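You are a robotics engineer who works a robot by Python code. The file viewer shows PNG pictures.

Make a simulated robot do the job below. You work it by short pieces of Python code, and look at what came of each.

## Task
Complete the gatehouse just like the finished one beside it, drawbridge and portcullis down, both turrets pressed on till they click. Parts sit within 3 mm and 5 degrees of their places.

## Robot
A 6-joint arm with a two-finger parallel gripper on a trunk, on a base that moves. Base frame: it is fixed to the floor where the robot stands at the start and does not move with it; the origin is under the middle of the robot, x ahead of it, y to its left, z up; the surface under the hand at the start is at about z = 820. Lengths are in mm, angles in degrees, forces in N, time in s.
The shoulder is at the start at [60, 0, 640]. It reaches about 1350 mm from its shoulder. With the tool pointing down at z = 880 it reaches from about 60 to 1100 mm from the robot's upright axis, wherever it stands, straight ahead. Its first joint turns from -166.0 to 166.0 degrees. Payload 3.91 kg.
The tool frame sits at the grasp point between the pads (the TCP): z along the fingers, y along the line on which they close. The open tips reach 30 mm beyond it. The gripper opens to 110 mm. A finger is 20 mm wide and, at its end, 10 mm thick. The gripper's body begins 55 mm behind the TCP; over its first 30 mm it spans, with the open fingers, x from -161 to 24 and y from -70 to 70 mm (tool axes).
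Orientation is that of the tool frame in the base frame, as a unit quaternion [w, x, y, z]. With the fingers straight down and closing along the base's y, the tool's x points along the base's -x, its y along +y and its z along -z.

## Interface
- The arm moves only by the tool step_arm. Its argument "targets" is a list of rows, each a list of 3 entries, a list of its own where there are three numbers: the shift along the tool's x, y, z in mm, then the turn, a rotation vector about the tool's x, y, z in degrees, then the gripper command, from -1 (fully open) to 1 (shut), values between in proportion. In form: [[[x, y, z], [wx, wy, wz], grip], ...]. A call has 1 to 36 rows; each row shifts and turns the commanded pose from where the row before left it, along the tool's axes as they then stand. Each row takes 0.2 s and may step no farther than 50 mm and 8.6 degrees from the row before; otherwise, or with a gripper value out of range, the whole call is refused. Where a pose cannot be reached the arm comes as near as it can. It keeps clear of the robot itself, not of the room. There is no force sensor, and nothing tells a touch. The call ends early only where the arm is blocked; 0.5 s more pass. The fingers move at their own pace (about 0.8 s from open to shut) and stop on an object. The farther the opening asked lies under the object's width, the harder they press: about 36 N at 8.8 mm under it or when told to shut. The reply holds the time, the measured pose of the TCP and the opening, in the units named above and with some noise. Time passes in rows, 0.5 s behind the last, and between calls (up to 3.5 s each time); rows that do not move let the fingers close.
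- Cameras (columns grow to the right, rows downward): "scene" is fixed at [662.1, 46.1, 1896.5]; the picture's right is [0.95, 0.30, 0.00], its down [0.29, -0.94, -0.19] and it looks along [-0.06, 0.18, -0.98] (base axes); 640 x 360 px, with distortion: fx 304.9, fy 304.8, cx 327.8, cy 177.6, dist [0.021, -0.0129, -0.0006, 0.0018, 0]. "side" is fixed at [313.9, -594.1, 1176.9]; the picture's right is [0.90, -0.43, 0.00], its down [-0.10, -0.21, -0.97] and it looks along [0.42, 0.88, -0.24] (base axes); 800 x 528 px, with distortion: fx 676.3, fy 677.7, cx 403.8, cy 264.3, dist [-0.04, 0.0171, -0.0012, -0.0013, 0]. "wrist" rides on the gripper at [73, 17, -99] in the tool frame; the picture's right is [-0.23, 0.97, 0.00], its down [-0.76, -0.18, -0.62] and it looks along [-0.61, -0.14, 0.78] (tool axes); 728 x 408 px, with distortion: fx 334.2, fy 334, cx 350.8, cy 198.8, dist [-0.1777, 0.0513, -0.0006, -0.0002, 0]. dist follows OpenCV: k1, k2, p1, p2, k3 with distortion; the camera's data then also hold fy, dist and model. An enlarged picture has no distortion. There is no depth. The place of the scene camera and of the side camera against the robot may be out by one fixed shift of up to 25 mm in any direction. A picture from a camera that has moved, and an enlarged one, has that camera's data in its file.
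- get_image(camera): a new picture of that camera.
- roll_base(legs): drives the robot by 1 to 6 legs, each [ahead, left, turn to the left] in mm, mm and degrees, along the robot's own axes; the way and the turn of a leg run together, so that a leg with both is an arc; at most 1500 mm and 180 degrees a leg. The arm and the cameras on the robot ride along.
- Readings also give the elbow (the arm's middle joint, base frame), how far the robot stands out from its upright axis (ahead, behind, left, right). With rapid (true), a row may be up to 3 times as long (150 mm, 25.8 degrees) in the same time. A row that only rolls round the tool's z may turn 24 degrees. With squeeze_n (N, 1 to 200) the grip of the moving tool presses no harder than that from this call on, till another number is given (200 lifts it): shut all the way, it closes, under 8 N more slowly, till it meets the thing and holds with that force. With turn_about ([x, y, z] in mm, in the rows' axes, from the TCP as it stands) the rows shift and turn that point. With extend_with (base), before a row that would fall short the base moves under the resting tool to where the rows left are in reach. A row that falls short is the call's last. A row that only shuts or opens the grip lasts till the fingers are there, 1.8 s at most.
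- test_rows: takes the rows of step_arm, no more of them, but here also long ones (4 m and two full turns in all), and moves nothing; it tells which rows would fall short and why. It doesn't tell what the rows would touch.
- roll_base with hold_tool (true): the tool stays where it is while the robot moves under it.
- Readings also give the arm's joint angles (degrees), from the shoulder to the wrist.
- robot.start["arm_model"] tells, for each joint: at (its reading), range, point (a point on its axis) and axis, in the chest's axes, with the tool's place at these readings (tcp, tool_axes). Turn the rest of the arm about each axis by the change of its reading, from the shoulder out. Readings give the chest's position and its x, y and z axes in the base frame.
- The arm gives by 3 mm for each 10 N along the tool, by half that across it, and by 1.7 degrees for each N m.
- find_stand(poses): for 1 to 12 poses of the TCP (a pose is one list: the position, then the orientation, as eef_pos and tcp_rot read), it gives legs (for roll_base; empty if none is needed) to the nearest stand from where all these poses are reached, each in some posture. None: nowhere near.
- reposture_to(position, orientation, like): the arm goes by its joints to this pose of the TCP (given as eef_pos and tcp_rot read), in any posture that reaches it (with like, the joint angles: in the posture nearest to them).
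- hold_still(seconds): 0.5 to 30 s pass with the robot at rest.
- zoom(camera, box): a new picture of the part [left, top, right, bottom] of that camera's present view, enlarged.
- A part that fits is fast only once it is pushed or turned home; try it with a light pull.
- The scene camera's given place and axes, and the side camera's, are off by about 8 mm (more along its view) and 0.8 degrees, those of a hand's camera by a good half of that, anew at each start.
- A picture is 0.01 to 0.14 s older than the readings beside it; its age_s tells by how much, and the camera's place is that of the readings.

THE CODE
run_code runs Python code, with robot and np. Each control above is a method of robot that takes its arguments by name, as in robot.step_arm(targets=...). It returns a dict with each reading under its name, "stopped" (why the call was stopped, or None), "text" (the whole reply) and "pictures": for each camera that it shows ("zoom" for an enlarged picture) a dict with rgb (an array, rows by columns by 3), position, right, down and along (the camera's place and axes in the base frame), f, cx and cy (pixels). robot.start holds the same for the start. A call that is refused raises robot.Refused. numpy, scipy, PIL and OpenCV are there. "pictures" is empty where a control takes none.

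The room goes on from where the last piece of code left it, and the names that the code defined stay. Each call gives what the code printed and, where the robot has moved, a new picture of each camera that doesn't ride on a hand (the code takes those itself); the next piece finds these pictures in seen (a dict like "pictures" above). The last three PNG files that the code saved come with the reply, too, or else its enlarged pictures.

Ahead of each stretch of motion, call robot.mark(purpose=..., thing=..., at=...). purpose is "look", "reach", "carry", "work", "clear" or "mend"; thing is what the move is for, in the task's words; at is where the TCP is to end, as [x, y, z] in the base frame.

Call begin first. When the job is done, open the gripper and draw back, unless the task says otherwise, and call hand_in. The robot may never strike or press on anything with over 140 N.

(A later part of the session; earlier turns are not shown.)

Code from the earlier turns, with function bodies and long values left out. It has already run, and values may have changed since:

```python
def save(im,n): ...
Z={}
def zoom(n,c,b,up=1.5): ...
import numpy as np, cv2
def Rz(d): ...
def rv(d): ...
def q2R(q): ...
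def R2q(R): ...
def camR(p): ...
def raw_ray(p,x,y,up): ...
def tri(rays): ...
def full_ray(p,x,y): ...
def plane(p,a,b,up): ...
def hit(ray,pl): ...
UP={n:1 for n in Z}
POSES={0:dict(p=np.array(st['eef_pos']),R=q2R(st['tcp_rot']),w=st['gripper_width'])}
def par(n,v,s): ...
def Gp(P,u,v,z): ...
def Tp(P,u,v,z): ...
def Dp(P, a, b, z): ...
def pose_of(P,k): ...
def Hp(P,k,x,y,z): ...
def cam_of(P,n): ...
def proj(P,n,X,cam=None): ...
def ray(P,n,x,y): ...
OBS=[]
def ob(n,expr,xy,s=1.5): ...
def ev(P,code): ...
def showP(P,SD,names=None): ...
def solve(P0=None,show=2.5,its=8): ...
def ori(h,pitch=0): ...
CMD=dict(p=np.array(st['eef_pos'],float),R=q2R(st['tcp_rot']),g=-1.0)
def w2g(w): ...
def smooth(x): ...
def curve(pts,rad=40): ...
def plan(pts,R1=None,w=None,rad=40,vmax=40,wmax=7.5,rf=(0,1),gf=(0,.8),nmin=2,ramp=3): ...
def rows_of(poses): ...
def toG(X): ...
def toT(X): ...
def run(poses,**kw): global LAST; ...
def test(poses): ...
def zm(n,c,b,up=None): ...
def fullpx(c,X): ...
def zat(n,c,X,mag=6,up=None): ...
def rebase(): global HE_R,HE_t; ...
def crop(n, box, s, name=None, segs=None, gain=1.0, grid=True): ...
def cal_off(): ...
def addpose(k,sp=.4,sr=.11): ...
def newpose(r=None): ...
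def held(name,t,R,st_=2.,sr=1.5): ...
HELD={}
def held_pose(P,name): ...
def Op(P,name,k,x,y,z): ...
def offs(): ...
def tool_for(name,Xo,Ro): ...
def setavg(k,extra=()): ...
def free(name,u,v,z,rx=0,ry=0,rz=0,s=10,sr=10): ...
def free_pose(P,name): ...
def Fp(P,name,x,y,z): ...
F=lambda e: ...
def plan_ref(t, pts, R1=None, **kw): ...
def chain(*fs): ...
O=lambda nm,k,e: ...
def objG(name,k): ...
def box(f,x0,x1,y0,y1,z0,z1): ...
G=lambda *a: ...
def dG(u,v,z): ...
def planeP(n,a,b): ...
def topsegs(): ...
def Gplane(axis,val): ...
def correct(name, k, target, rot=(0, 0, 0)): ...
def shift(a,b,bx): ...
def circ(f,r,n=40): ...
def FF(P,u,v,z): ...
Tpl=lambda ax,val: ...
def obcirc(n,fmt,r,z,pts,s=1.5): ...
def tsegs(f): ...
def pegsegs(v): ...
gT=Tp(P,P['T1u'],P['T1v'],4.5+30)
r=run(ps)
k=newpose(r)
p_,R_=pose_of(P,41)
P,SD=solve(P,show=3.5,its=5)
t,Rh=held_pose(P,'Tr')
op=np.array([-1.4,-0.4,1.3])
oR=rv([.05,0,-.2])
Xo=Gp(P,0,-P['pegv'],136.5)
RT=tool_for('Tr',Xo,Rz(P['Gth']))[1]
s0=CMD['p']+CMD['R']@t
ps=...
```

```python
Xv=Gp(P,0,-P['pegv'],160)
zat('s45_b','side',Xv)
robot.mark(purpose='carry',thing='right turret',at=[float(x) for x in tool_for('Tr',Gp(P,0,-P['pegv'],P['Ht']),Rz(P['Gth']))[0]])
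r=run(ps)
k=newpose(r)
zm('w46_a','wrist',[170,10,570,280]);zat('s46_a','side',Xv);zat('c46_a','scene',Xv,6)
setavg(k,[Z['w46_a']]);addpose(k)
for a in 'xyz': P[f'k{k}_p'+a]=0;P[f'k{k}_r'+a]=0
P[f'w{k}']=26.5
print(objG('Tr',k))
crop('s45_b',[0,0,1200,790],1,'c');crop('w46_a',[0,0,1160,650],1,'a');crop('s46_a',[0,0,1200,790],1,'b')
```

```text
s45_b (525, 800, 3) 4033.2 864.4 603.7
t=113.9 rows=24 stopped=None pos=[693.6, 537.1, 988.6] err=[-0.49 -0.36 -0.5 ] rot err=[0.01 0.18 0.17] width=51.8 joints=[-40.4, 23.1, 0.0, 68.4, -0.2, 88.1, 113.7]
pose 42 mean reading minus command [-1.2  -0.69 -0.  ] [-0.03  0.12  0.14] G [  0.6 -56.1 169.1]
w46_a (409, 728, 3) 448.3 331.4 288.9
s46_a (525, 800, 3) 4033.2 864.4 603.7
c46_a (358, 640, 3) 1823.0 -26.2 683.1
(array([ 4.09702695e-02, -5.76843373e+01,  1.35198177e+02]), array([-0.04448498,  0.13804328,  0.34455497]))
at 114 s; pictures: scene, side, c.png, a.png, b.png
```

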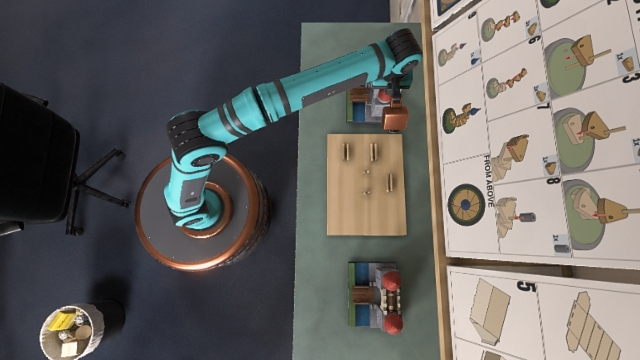

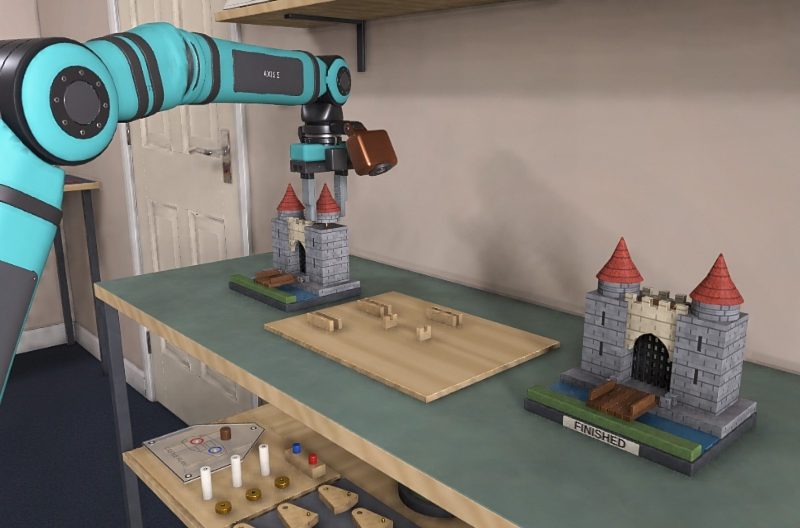

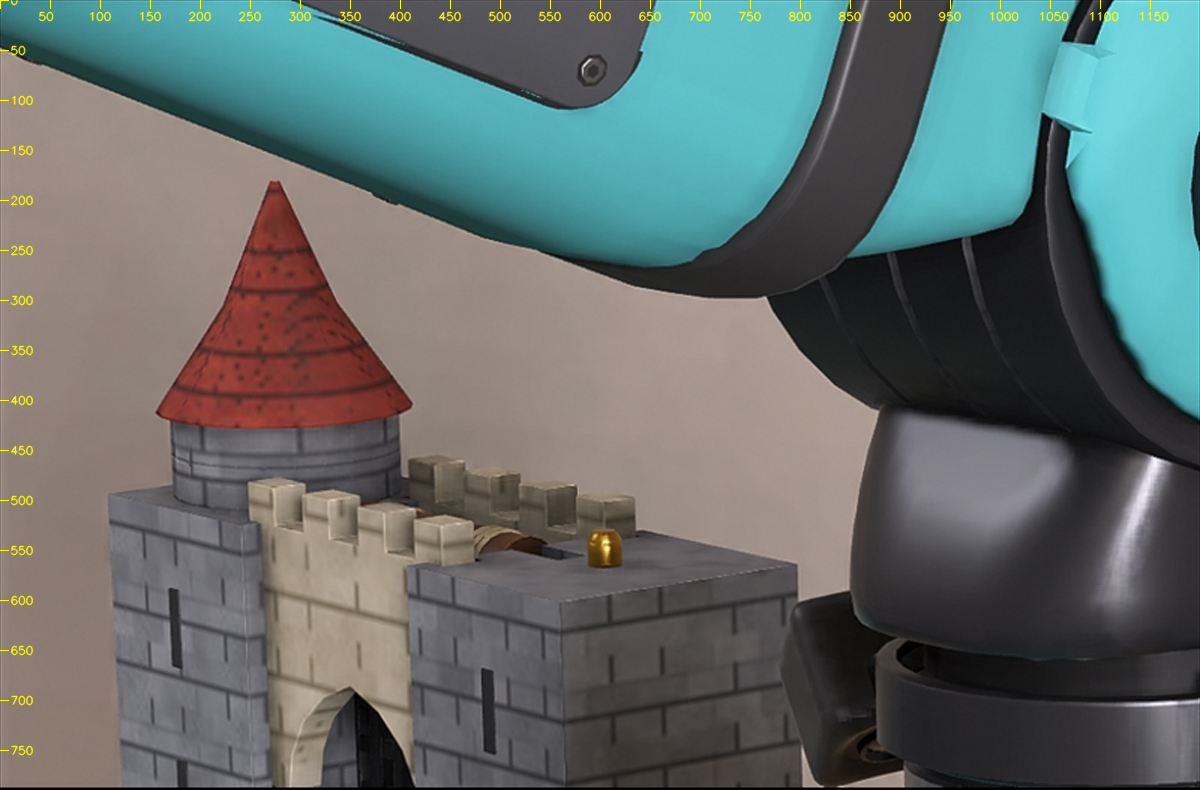

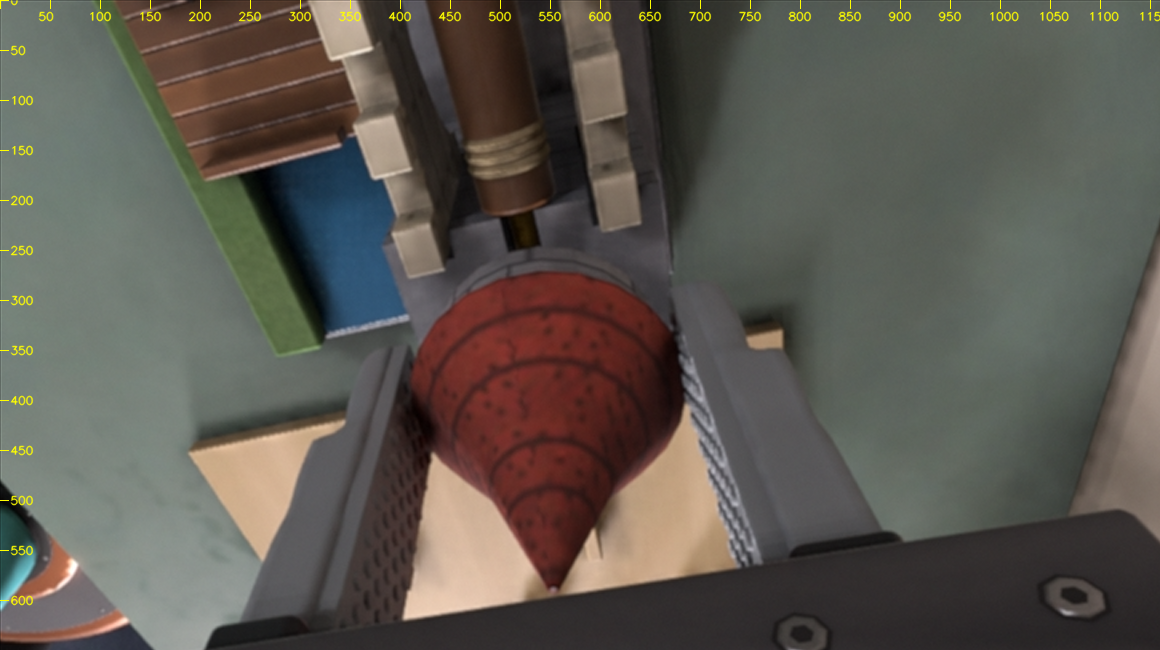

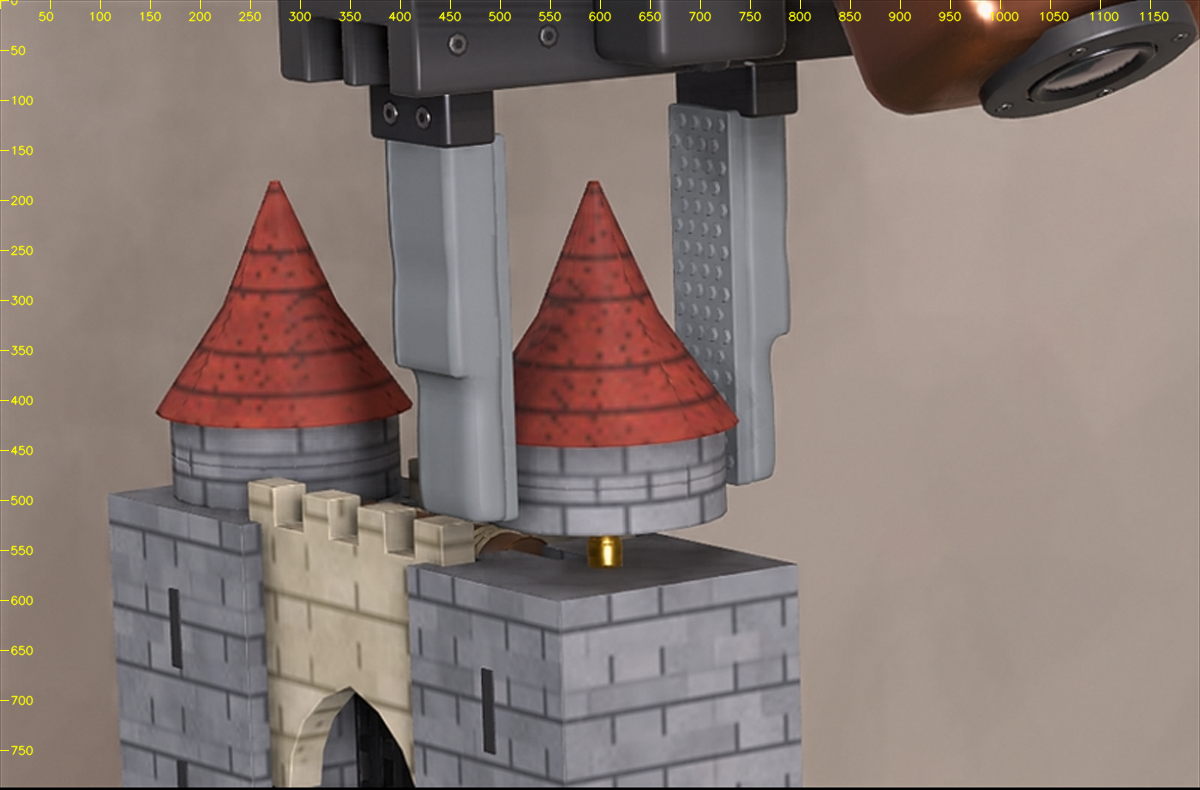

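```python
f=lambda a,b,c:Op(P,'Tr',42,a,b,c)
sg=topsegs()+tsegs(f)+pegsegs(-P['pegv'])
crop('w46_a',[340,100,740,340],3,'a',segs=sg,gain=1.5)
crop('s46_a',[380,400,830,640],2.7,'b',segs=sg,gain=1.2)
crop('c46_a',[0,0,1280,716],1,'c',gain=1.3)
print(shift('w45_a','w46_a',[450,280,660,560]), shift('s45_b','s46_a',[420,610,780,780]))
print([ (o[0],o[1],o[3]) for o in OBS if o[0] in('w19_a','w20_a','w21_a','w22_a','w23_a','w24_a','w25_a','w26_a','w27_a','w28_a','w29_a','w30_a','w31_a','w32_a','s32_a')])
```

```text
(array([0.57661134, 0.6272705 ], dtype=float32), 0.981) (array([-369.15918, -382.18073], dtype=float32), 0.518)
[('w19_a', 'Op(P,"Wb",19,-Wt,Ww,Wh)', array([469., 256.])), ('w19_a', 'Op(P,"Wb",19,Wt,Ww,Wh)', array([519., 244.])), ('w19_a', 'Op(P,"Wb",19,-Wt,Ww*5/7,Wh)', array([486., 314.])), ('w19_a', 'Op(P,"Wb",19,Wt,Ww*5/7,Wh)', array([534., 304.])), ('w19_a', 'Op(P,"Wb",19,-Wt,Ww,0)', array([489., 142.])), ('w19_a', 'Op(P,"Wb",19,Wt,Ww,0)', array([524., 134.])), ('w19_a', 'T(T2u,T2v,Tuh)', array([923., 326.])), ('w19_a', 'T(WAu+Wt,WAv+Ww,0)', array([ 84., 242.])), ('w20_a', 'G(-a,vi,Ht)', array([298., 212.])), ('w20_a', 'G(g1,vi,Ht)', array([317., 208.])), ('w20_a', 'G(g1,vi+gd,Ht)', array([308., 180.])), ('w20_a', 'G(g2,vi+gd,Ht)', array([349., 170.])), ('w20_a', 'G(g2,vi,Ht)', array([358., 198.])), ('w20_a', 'G(-m,vi+md,Ht)', array([383., 108.])), ('w20_a', 'G(m,vi+md,Ht)', array([414., 100.])), ('w20_a', 'G(m,vi,Ht)', array([437., 178.])), ('w20_a', 'G(-g2,vi+gd,Ht)', array([480., 138.])), ('w20_a', 'G(-g1,vi+gd,Ht)', array([523., 127.])), ('w20_a', 'G(a,vi,Ht)', array([550., 150.])), ('w20_a', 'G(-a,-vi,Ht)', array([388., 435.])), ('w20_a', 'G(g1,-vi-gd,Ht)', array([411., 450.])), ('w20_a', 'G(bu0,-pv,Hb)', array([282., 477.])), ('w20_a', 'T(Tu,Tv,0)', array([749.,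 448.])), ('w20_a', 'T(-Tu,Tv,0)', array([194., 555.])), ('w20_a', 'G(0,pegv,Ht+pegh)', array([375.,  49.])), ('w20_a', 'G(pbu,-pv,Hp)', array([641., 408.])), ('w20_a', 'Op(P,"Wb",20,-Wt,Ww,Wh)', array([468., 256.])), ('w20_a', 'Op(P,"Wb",20,Wt,Ww,Wh)', array([519., 244.])), ('w20_a', 'Op(P,"Wb",20,-Wt,Ww*5/7,Wh)', array([485., 315.])), ('w20_a', 'Op(P,"Wb",20,Wt,Ww*5/7,Wh)', array([534., 304.])), ('w20_a', 'Op(P,"Wb",20,-Wt,Ww,0)', array([487., 141.])), ('w20_a', 'Op(P,"Wb",20,Wt,Ww,0)', array([522., 132.])), ('w21_a', 'G(-a,vi,Ht)', array([293., 220.])), ('w21_a', 'G(g1,vi,Ht)', array([314., 216.])), ('w21_a', 'G(g1,vi+gd,Ht)', array([303., 187.])), ('w21_a', 'G(g2,vi+gd,Ht)', array([346., 176.])), ('w21_a', 'G(g2,vi,Ht)', array([355., 205.])), ('w21_a', 'G(-m,vi+md,Ht)', array([380., 111.])), ('w21_a', 'G(m,vi+md,Ht)', array([414., 103.])), ('w21_a', 'G(-g2,vi+gd,Ht)', array([482., 142.])), ('w21_a', 'G(-g1,vi+gd,Ht)', array([526., 131.])), ('w21_a', 'G(a,vi,Ht)', array([555., 154.])), ('w21_a', 'G(-a,-vi,Ht)', array([387., 449.])), ('w21_a', 'G(g1,-vi-gd,Ht)', array([411., 464.])), ('w21_a', 'G(bu0,-pv,Hb)', array([278., 487.])), ('w21_a', 'T(Tu,Tv,0)', array([756., 456.])), ('w21_a', 'T(-Tu,Tv,0)', array([191., 567.])), ('w21_a', 'G(0,pegv,Ht+pegh)', array([373.,  50.])), ('w24_a', 'T(WAu-Wt,WAv+Ww,Wh)', array([467., 251.])), ('w24_a', 'T(WAu+Wt,WAv+Ww,Wh)', array([517., 240.])), ('w24_a', 'T(WAu-Wt,WAv+Ww*5/7,Wh)', array([483., 309.])), ('w24_a', 'T(WAu+Wt,WAv+Ww*5/7,Wh)', array([532., 299.])), ('w24_a', 'T(WAu-Wt,WAv-Ww,Wh)', array([564., 590.])), ('w24_a', 'T(WAu+Wt,WAv-Ww,Wh)', array([602., 584.])), ('w24_a', 'T(WAu-Wt,WAv+Ww,0)', array([483., 137.])), ('w24_a', 'T(WAu+Wt,WAv+Ww,0)', array([519., 129.])), ('w24_a', 'T(-Tu,Tv,0)', array([132.,  29.])), ('w24_a',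 'T(Lu+Cu,Lv+Cv2,Ch)', array([914., 530.])), ('w24_a', 'T(Lu-Cu,Lv+Cv2,Ch)', array([828., 545.])), ('w24_a', 'H(24,fx,-w24,fz)', array([456., 371.])), ('w24_a', 'H(24,fx,w24,fz)', array([607., 336.])), ('w25_a', 'Op(P,"Wa",25,-Wt,Ww,Wh)', array([468., 257.])), ('w25_a', 'Op(P,"Wa",25,Wt,Ww,Wh)', array([518., 246.])), ('w25_a', 'Op(P,"Wa",25,-Wt,Ww*5/7,Wh)', array([484., 316.])), ('w25_a', 'Op(P,"Wa",25,Wt,Ww*5/7,Wh)', array([533., 306.])), ('w25_a', 'Op(P,"Wa",25,-Wt,Ww,0)', array([482., 143.])), ('w25_a', 'Op(P,"Wa",25,Wt,Ww,0)', array([518., 135.])), ('w25_a', 'T(-Tu,Tv,0)', array([132.,  36.])), ('w25_a', 'T(Lu+Cu,Lv+Cv2,Ch)', array([914., 534.])), ('w25_a', 'T(Lu-Cu,Lv+Cv2,Ch)', array([828., 549.])), ('w26_a', 'G(-a,vi,Ht)', array([468., 170.])), ('w26_a', 'G(g1,vi+gd,Ht)', array([482., 137.])), ('w26_a', 'G(g2,vi+gd,Ht)', array([526., 125.])), ('w26_a', 'G(g2,vi,Ht)', array([532., 154.])), ('w26_a', 'G(-m,vi+md,Ht)', array([569.,  57.])), ('w26_a', 'G(m,vi+md,Ht)', array([602.,  49.])), ('w26_a', 'G(-g2,vi+gd,Ht)', array([666.,  88.])), ('w26_a', 'G(a,vi,Ht)', array([738.,  96.])), ('w26_a', 'G(a,-vi,Ht)', array([758., 358.])), ('w26_a', 'G(a,-vo,Ht)', array([770., 519.])), ('w26_a', 'G(m,-vi-md,Ht)', array([664., 431.])), ('w26_a', 'G(bu0,-pv,Hb)', array([370., 463.])), ('w26_a', 'T(Tu,Tv,0)', array([841., 428.])), ('w26_a', 'T(-Tu,Tv,0)', array([269., 548.])), ('w26_a', 'Op(P,"Wa",26,-Wt,Ww,Wh)', array([468., 258.])), ('w26_a', 'Op(P,"Wa",26,Wt,Ww,Wh)', array([518., 246.])), ('w26_a', 'Op(P,"Wa",26,-Wt,Ww*5/7,Wh)', array([484., 317.])), ('w26_a', 'Op(P,"Wa",26,Wt,Ww*5/7,Wh)', array([533., 306.])), ('w26_a', 'Op(P,"Wa",26,-Wt,Ww,0)', array([484., 142.])), ('w26_a', 'Op(P,"Wa",26,Wt,Ww,0)', array([520., 133.])), ('w27_a', 'G(-a,vi,Ht)', array([462., 183.])), ('w27_a',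 'G(g1,vi+gd,Ht)', array([477., 148.])), ('w27_a', 'G(g2,vi+gd,Ht)', array([522., 136.])), ('w27_a', 'G(g2,vi,Ht)', array([530., 166.])), ('w27_a', 'G(-m,vi+md,Ht)', array([567.,  67.])), ('w27_a', 'G(m,vi+md,Ht)', array([602.,  58.])), ('w27_a', 'G(-g2,vi+gd,Ht)', array([668.,  98.])), ('w27_a', 'G(a,-vi,Ht)', array([762., 375.])), ('w27_a', 'G(a,-vo,Ht)', array([772., 539.])), ('w27_a', 'G(bu0,-pv,Hb)', array([363., 474.])), ('w27_a', 'T(Tu,Tv,0)', array([843., 442.])), ('w27_a', 'T(-Tu,Tv,0)', array([260., 558.])), ('w30_a', 'T(T2u,T2v,Tuh)', array([551., 575.])), ('w30_a', 'H(30,fx,-w30,fz)', array([374., 351.])), ('w30_a', 'H(30,fx,w30,fz)', array([704., 282.])), ('w31_a', 'Op(P,"Tl",31,0,0,Tuh)', array([552., 581.])), ('w32_a', 'G(-a,vo,Ht)', array([384., 251.])), ('w32_a', 'G(a,vo,Ht)', array([658., 189.])), ('w32_a', 'G(-a,vo,Hp)', array([435., 129.])), ('w32_a', 'G(a,vo,Hp)', array([616.,  87.])), ('w32_a', 'G(pfu,pv,Hp)', array([360.,  92.])), ('w32_a', 'G(bu0,pv,Hb)', array([170., 143.])), ('w32_a', 'G(pbu,-pv,Hp)', array([700., 502.])), ('w32_a', 'Op(P,"Tl",32,0,0,Tuh)', array([552., 581.])), ('s32_a', 'Op(P,"Tl",32,0,0,Tuh)', array([594., 239.])), ('s32_a', 'H(32,-sx,-sy2,sz)', array([459., 106.])), ('s32_a', 'H(32,-sx,-sy1,sz)', array([547., 100.])), ('s32_a', 'G(-a,vo,Ht)', array([431., 602.])), ('s32_a', 'G(-a,-vi,Ht)', array([731., 674.])), ('s32_a', 'G(a,-vo,Ht)', array([1117.,  671.])), ('s32_a', 'G(-a,-vo,Ht)', array([882., 708.]))]
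at 114 s; pictures: a.png, b.png, c.png
```

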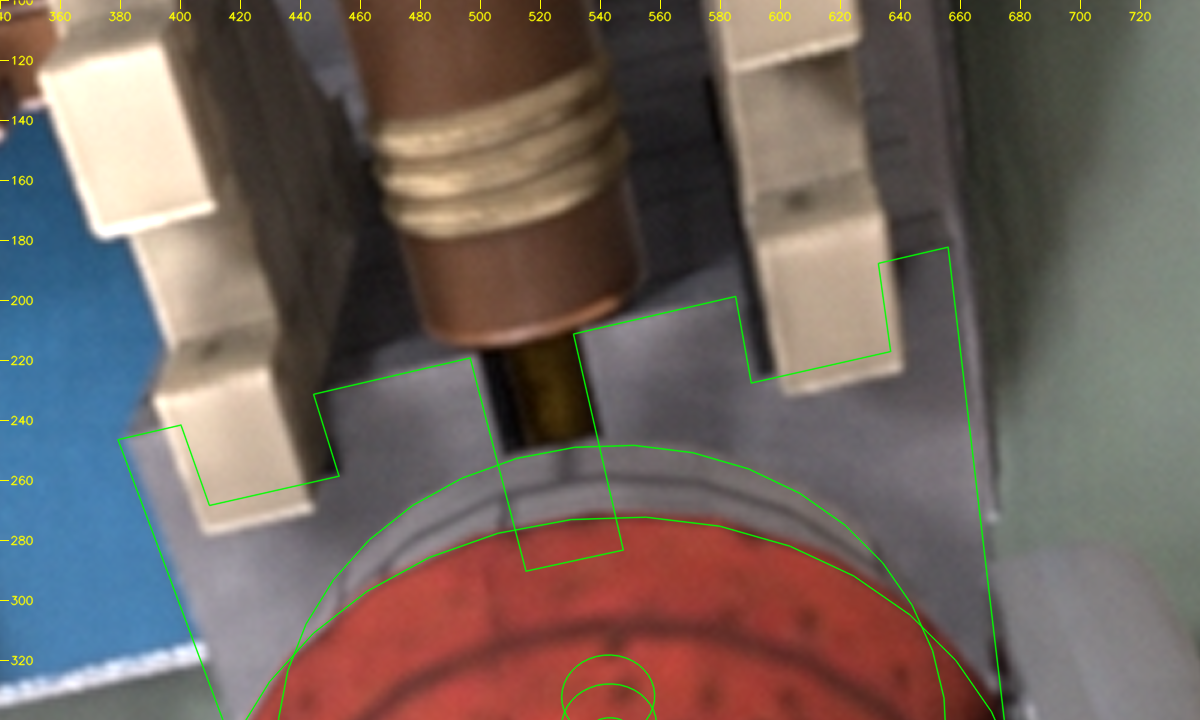

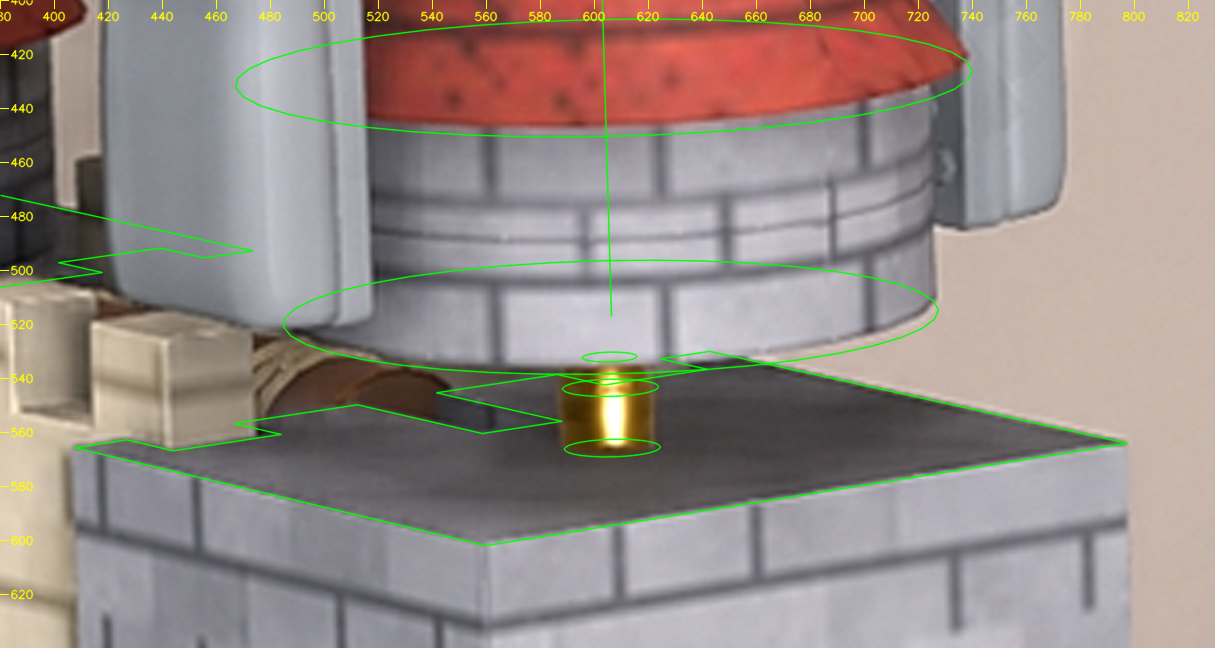

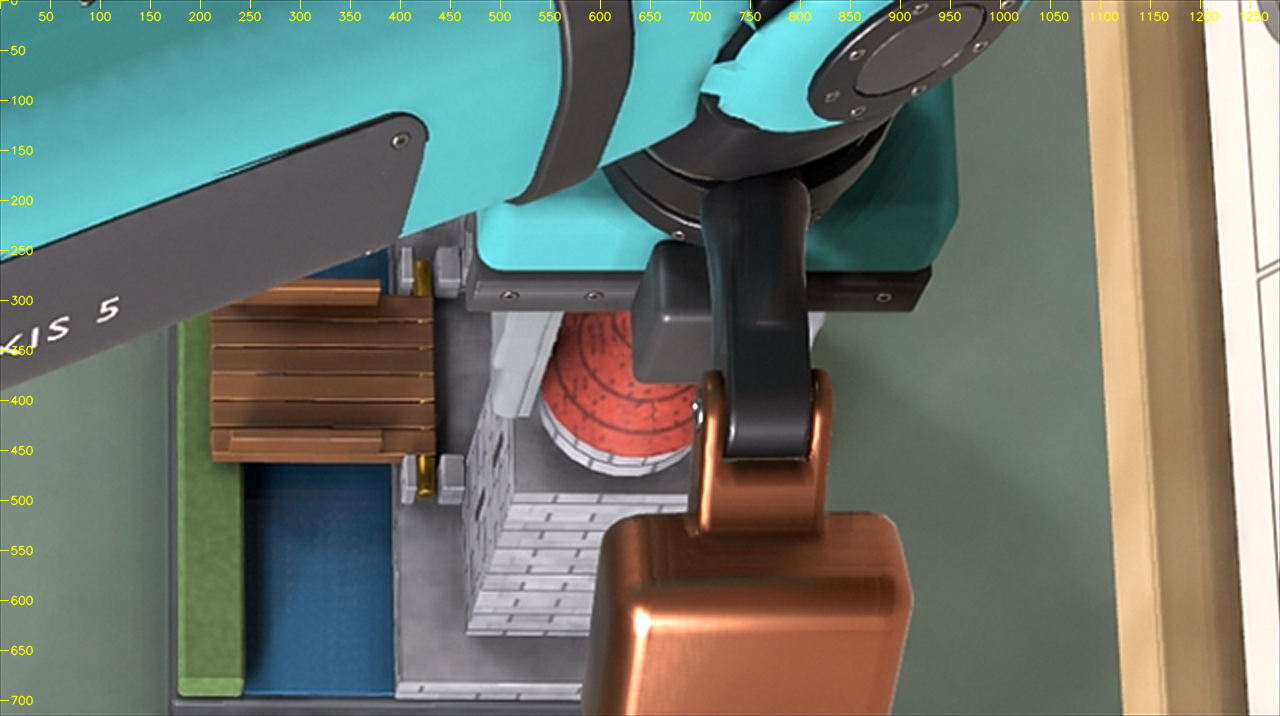

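```python
n='w46_a'
for e,xy in [('G(-a,-vi,Ht)',(383,243)),('G(a,-vi,Ht)',(660,178)),('G(-g2,-vi-gd,Ht)',(594,224)),('G(bu0,-pv,Hb)',(277,355)),('T(-Tu,Tv,0)',(190,452)),('T(Tu,Tv,0)',(781,329))]:
    env=dict(P);env.update(G=lambda *a:Gp(P,*a),T=lambda *a:Tp(P,*a),H=lambda *a:Hp(P,*a))
    print(e,xy,proj(P,n,eval(e,env)).round(1))
for e,xy in [('H(42,-sx,-sy2,sz)',(509,296)),('H(42,-sx,-sy1,sz)',(594,296)),('H(42,-sx,sy2,sz)',(883,297))]:
    print(e,xy,proj(P,'c46_a',eval(e,env)).round(1))
crop('w46_a',[170,300,370,480],5,'a',gain=1.3)
crop('w46_a',[570,150,810,360],4.5,'b',gain=2.0)
crop('c46_a',[460,270,940,560],2.6,'c',gain=1.3,segs=sg)
```

```text
G(-a,-vi,Ht) (383, 243) [379.2 246.4]
G(a,-vi,Ht) (660, 178) [655.9 182.2]
G(-g2,-vi-gd,Ht) (594, 224) [590.3 227.5]
G(bu0,-pv,Hb) (277, 355) [274.4 356.7]
T(-Tu,Tv,0) (190, 452) [185.7 451.1]
T(Tu,Tv,0) (781, 329) [781.2 330.2]
H(42,-sx,-sy2,sz) (509, 296) [511.6 298.8]
H(42,-sx,-sy1,sz) (594, 296) [595.8 298.9]
H(42,-sx,sy2,sz) (883, 297) [885.3 299. ]
at 114 s; pictures: a.png, b.png, c.png
```

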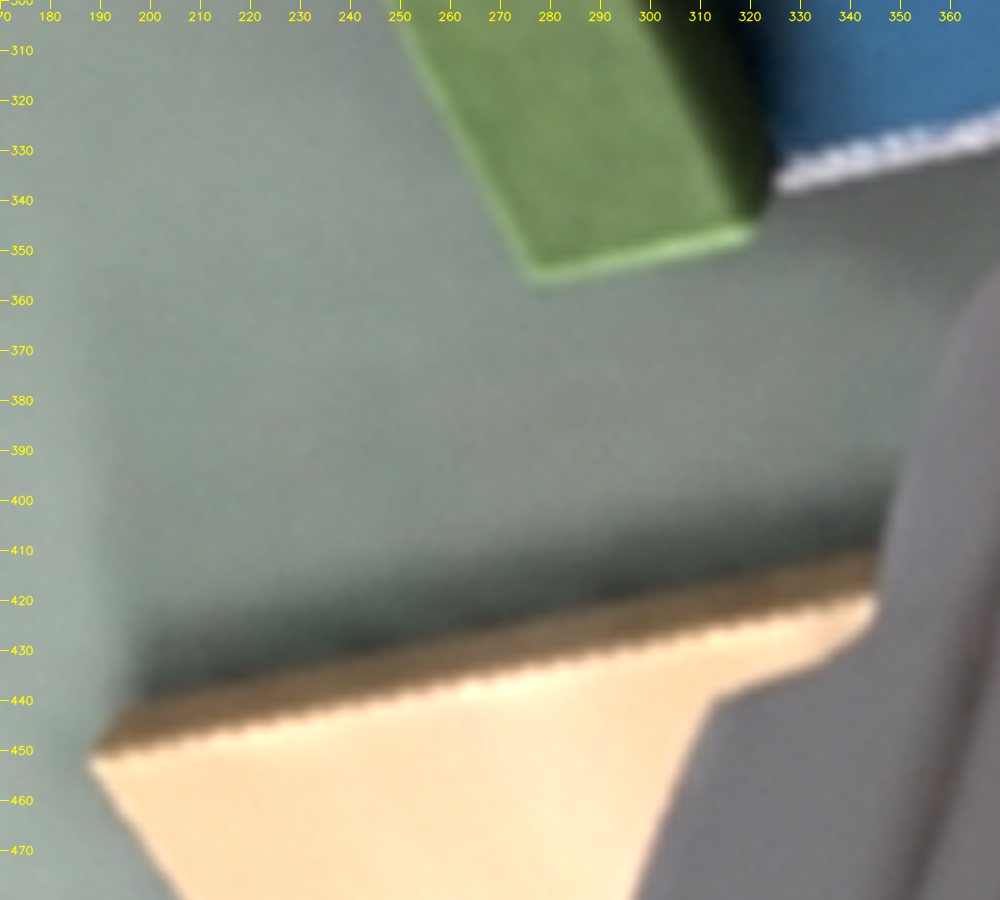

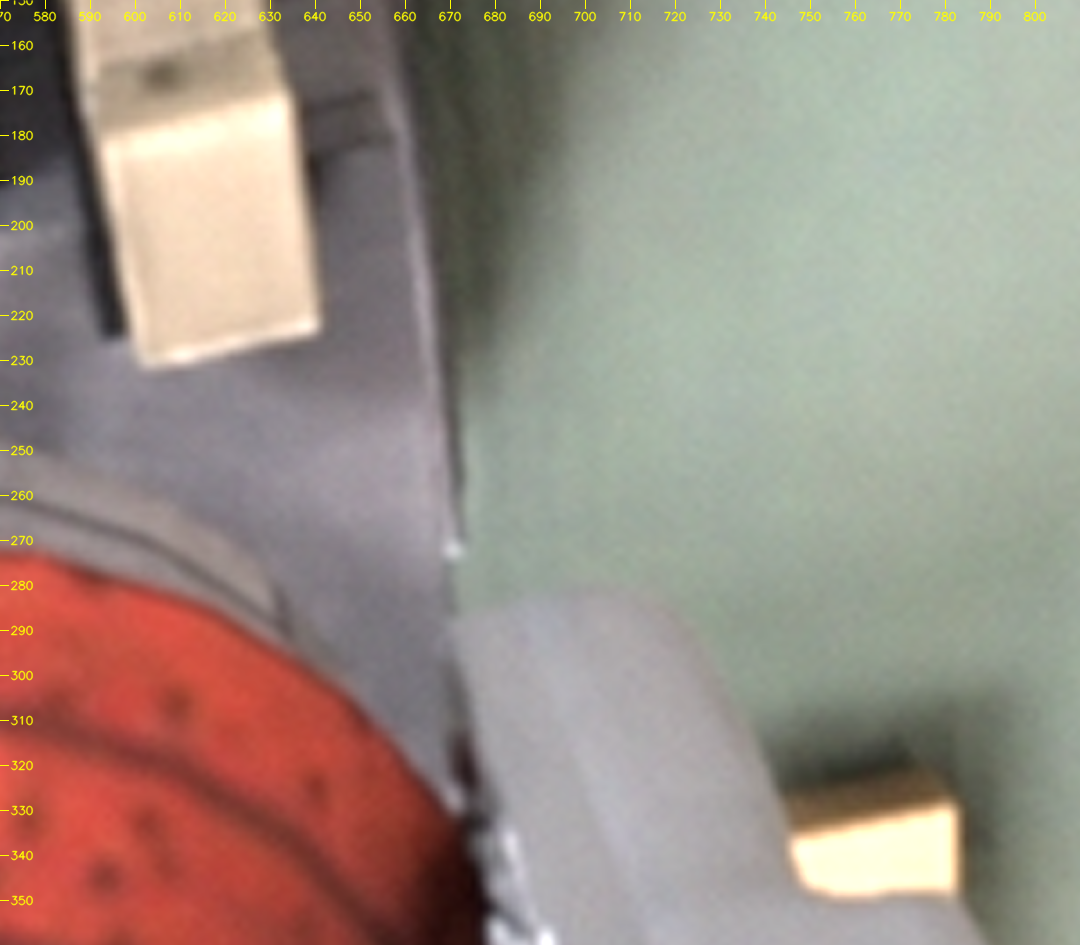

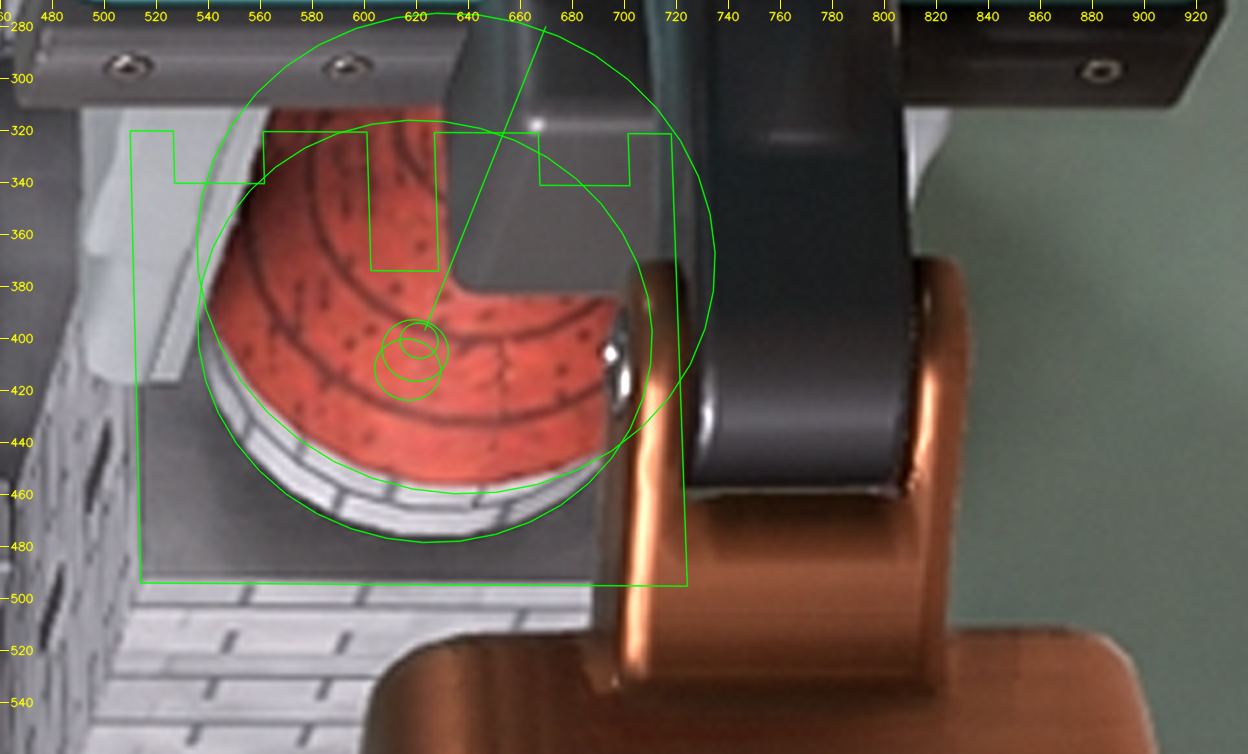

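```python
n='w46_a'
for e,xy in [('G(-a,-vi,Ht)',(383,243)),('G(a,-vi,Ht)',(660,180)),('G(-g2,-vi-gd,Ht)',(593,225.5)),('G(bu0,-pv,Hb)',(276,356)),('T(-Tu,Tv,0)',(187.5,452)),('T(Tu,Tv,0)',(783,328.5))]: ob(n,e,xy)
ob(n,O('Tr',42,'0,0,Tuh'),[553.5,588.5])
for e,xy in [('H(42,-sx,-sy2,sz)',(509,295.5)),('H(42,-sx,-sy1,sz)',(593.5,295.5)),('H(42,-sx,sy2,sz)',(883,297)),('G(-a,-vo,Ht)',(514,492.5))]: ob('c46_a',e,xy)
for e,xy in [('H(42,-sx,-sy2,sz)',(458,43)),('H(42,-sx,-sy1,sz)',(547,35)),(O('Tr',42,'0,0,Tuh'),(594,181)),('G(-a,-vo,Ht)',(559.5,601)),('G(a,-vo,Ht)',(797.5,563.5)),('G(-a,-vi,Ht)',(407.5,565)),('G(0,-pegv,Ht+pegh)',(604.5,531))]: ob('s46_a',e,xy)
obcirc('s46_a','Op(P,"Tr",42,{})','rb','0',[(726.5,511),(600,534.5),(670,529)],1.5) if False else None
P,SD=solve(P,show=3.0,its=5)
print(objG('Tr',42),P['pegv'],held_pose(P,'Tr')[0],[round(SD[f'Tr_t{a}'],2) for a in 'xyz'])
sg=topsegs()+tsegs(f)+pegsegs(-P['pegv'])
crop('w46_a',[340,100,740,340],3,'a',segs=sg,gain=1.5)
crop('s46_a',[380,400,830,640],2.7,'b',segs=sg,gain=1.2)
crop('c46_a',[460,270,940,560],2.6,'c',gain=1.3,segs=sg)
```

```text
rms 0.59 765 last step 0.001
   s_unf2 G(pfu,pv,Hp) [142. 581.] [-0.9 -4.8]
(array([ -0.59180735, -57.62004916, 135.86325506]), array([-0.10559051,  0.12362757,  0.29227389])) 57.31202914062372 [-1.51635202 -0.63335334 33.80825623] [np.float64(0.57), np.float64(0.55), np.float64(0.33)]
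at 114 s; pictures: a.png, b.png, c.png
```

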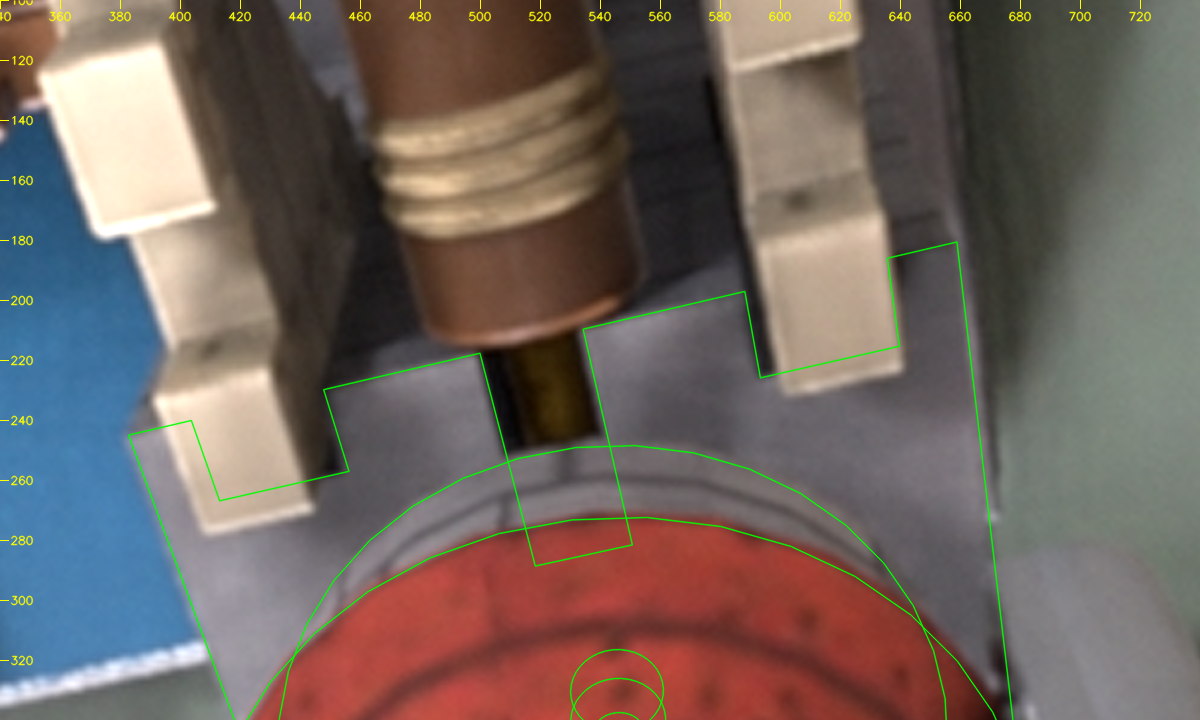

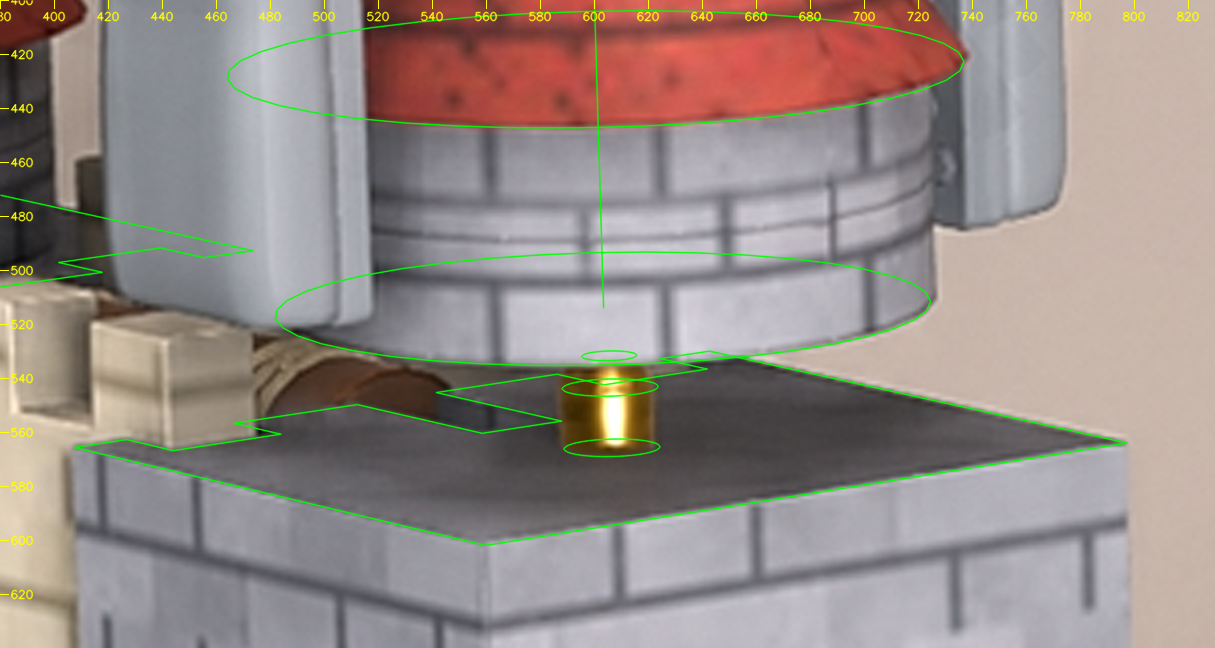

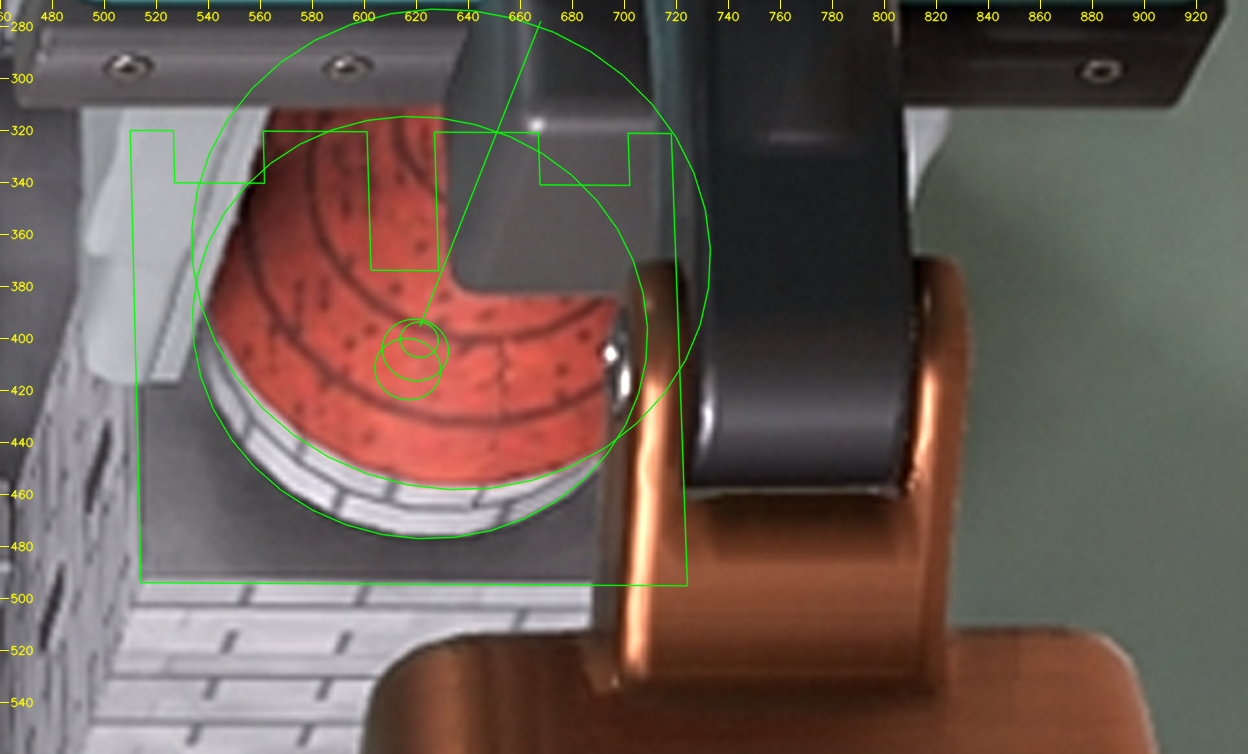

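```python
t,X1,R1=correct('Tr',42,[0.35,-P['pegv']+0.15,P['Ht']-0.6])
print(toG(X1),toG(CMD['p']+CMD['R']@t))
ps=plan_ref(t,[X1+[0,0,9.0],X1],R1,rad=.5,vmax=2.5,rf=(0,.25))
r=run(ps)
k=newpose(r)
zm('w47_a','wrist',[170,10,570,280]);zat('s47_a','side',Xv)
setavg(k,[Z['w47_a']])
print('turret shift',shift('s46_a','s47_a',[530,170,670,440]),'hand shift',shift('s46_a','s47_a',[385,150,510,500]),'in hand',shift('w46_a','w47_a',[450,300,660,560]))
def shiftloc(a,b,bx,m=40):
    x0,y0,x1,y1=[int(v/UP[a]) for v in bx];m=int(m/UP[a])
    A=cv2.cvtColor(Z[a]['rgb'],cv2.COLOR_RGB2GRAY).astype(np.float32);B=cv2.cvtColor(Z[b]['rgb'],cv2.COLOR_RGB2GRAY).astype(np.float32)
    X0,Y0=max(0,x0-m),max(0,y0-m)
    T_=A[y0:y1,x0:x1];R=cv2.matchTemplate(B[Y0:y1+m,X0:x1+m],T_,cv2.TM_CCOEFF_NORMED);_,mv,_,(x,y)=cv2.minMaxLoc(R)
    sub=lambda l,c,r: .5*(l-r)/(l-2*c+r)
    dx=sub(*R[y,x-1:x+2]) if 0<x<R.shape[1]-1 else 0;dy=sub(*R[y-1:y+2,x]) if 0<y<R.shape[0]-1 else 0
    return (np.array([x+X0+dx-x0,y+Y0+dy-y0])*UP[a]).round(2),round(mv,3)
print('gatehouse',shiftloc('s46_a','s47_a',[120,600,560,760],12))
sg=topsegs()+tsegs(lambda a,b,c:Gp(P,a,-P['pegv']+b,P['Ht']+c))
crop('s47_a',[0,0,1200,790],1,'a');crop('s47_a',[380,400,830,640],2.7,'b',segs=sg,gain=1.2);crop('w47_a',[0,0,1160,650],1,'c')
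```

```text
[  2.41774765 -56.92504618 124.13590625] [  1.4759403  -57.3830662  135.29372723]
t=115.7 rows=8 stopped=None pos=[693.2, 537.2, 980.2] err=[-1.62 -0.89  2.25] rot err=[-0.19  0.18 -0.2 ] width=51.8 joints=[-40.4, 23.1, 0.0, 69.4, -0.2, 87.1, 114.2]
pose 43 mean reading minus command [-1.6  -1.3   2.51] [-0.17  0.05 -0.19] G [  0.9 -56.2 160.5]
w47_a (409, 728, 3) 448.3 331.4 288.9
s47_a (525, 800, 3) 4033.2 864.4 603.7
turret shift (array([ 2.994278, 47.356087], dtype=float32), 0.993) hand shift (array([ 2.7377014, 46.717003 ], dtype=float32), 0.735) in hand (array([0.43110353, 0.34555665], dtype=float32), 0.988)
gatehouse (array([ 0.02, -0.01], dtype=float32), 0.999)
at 116 s; pictures: scene, side, a.png, b.png, c.png
```

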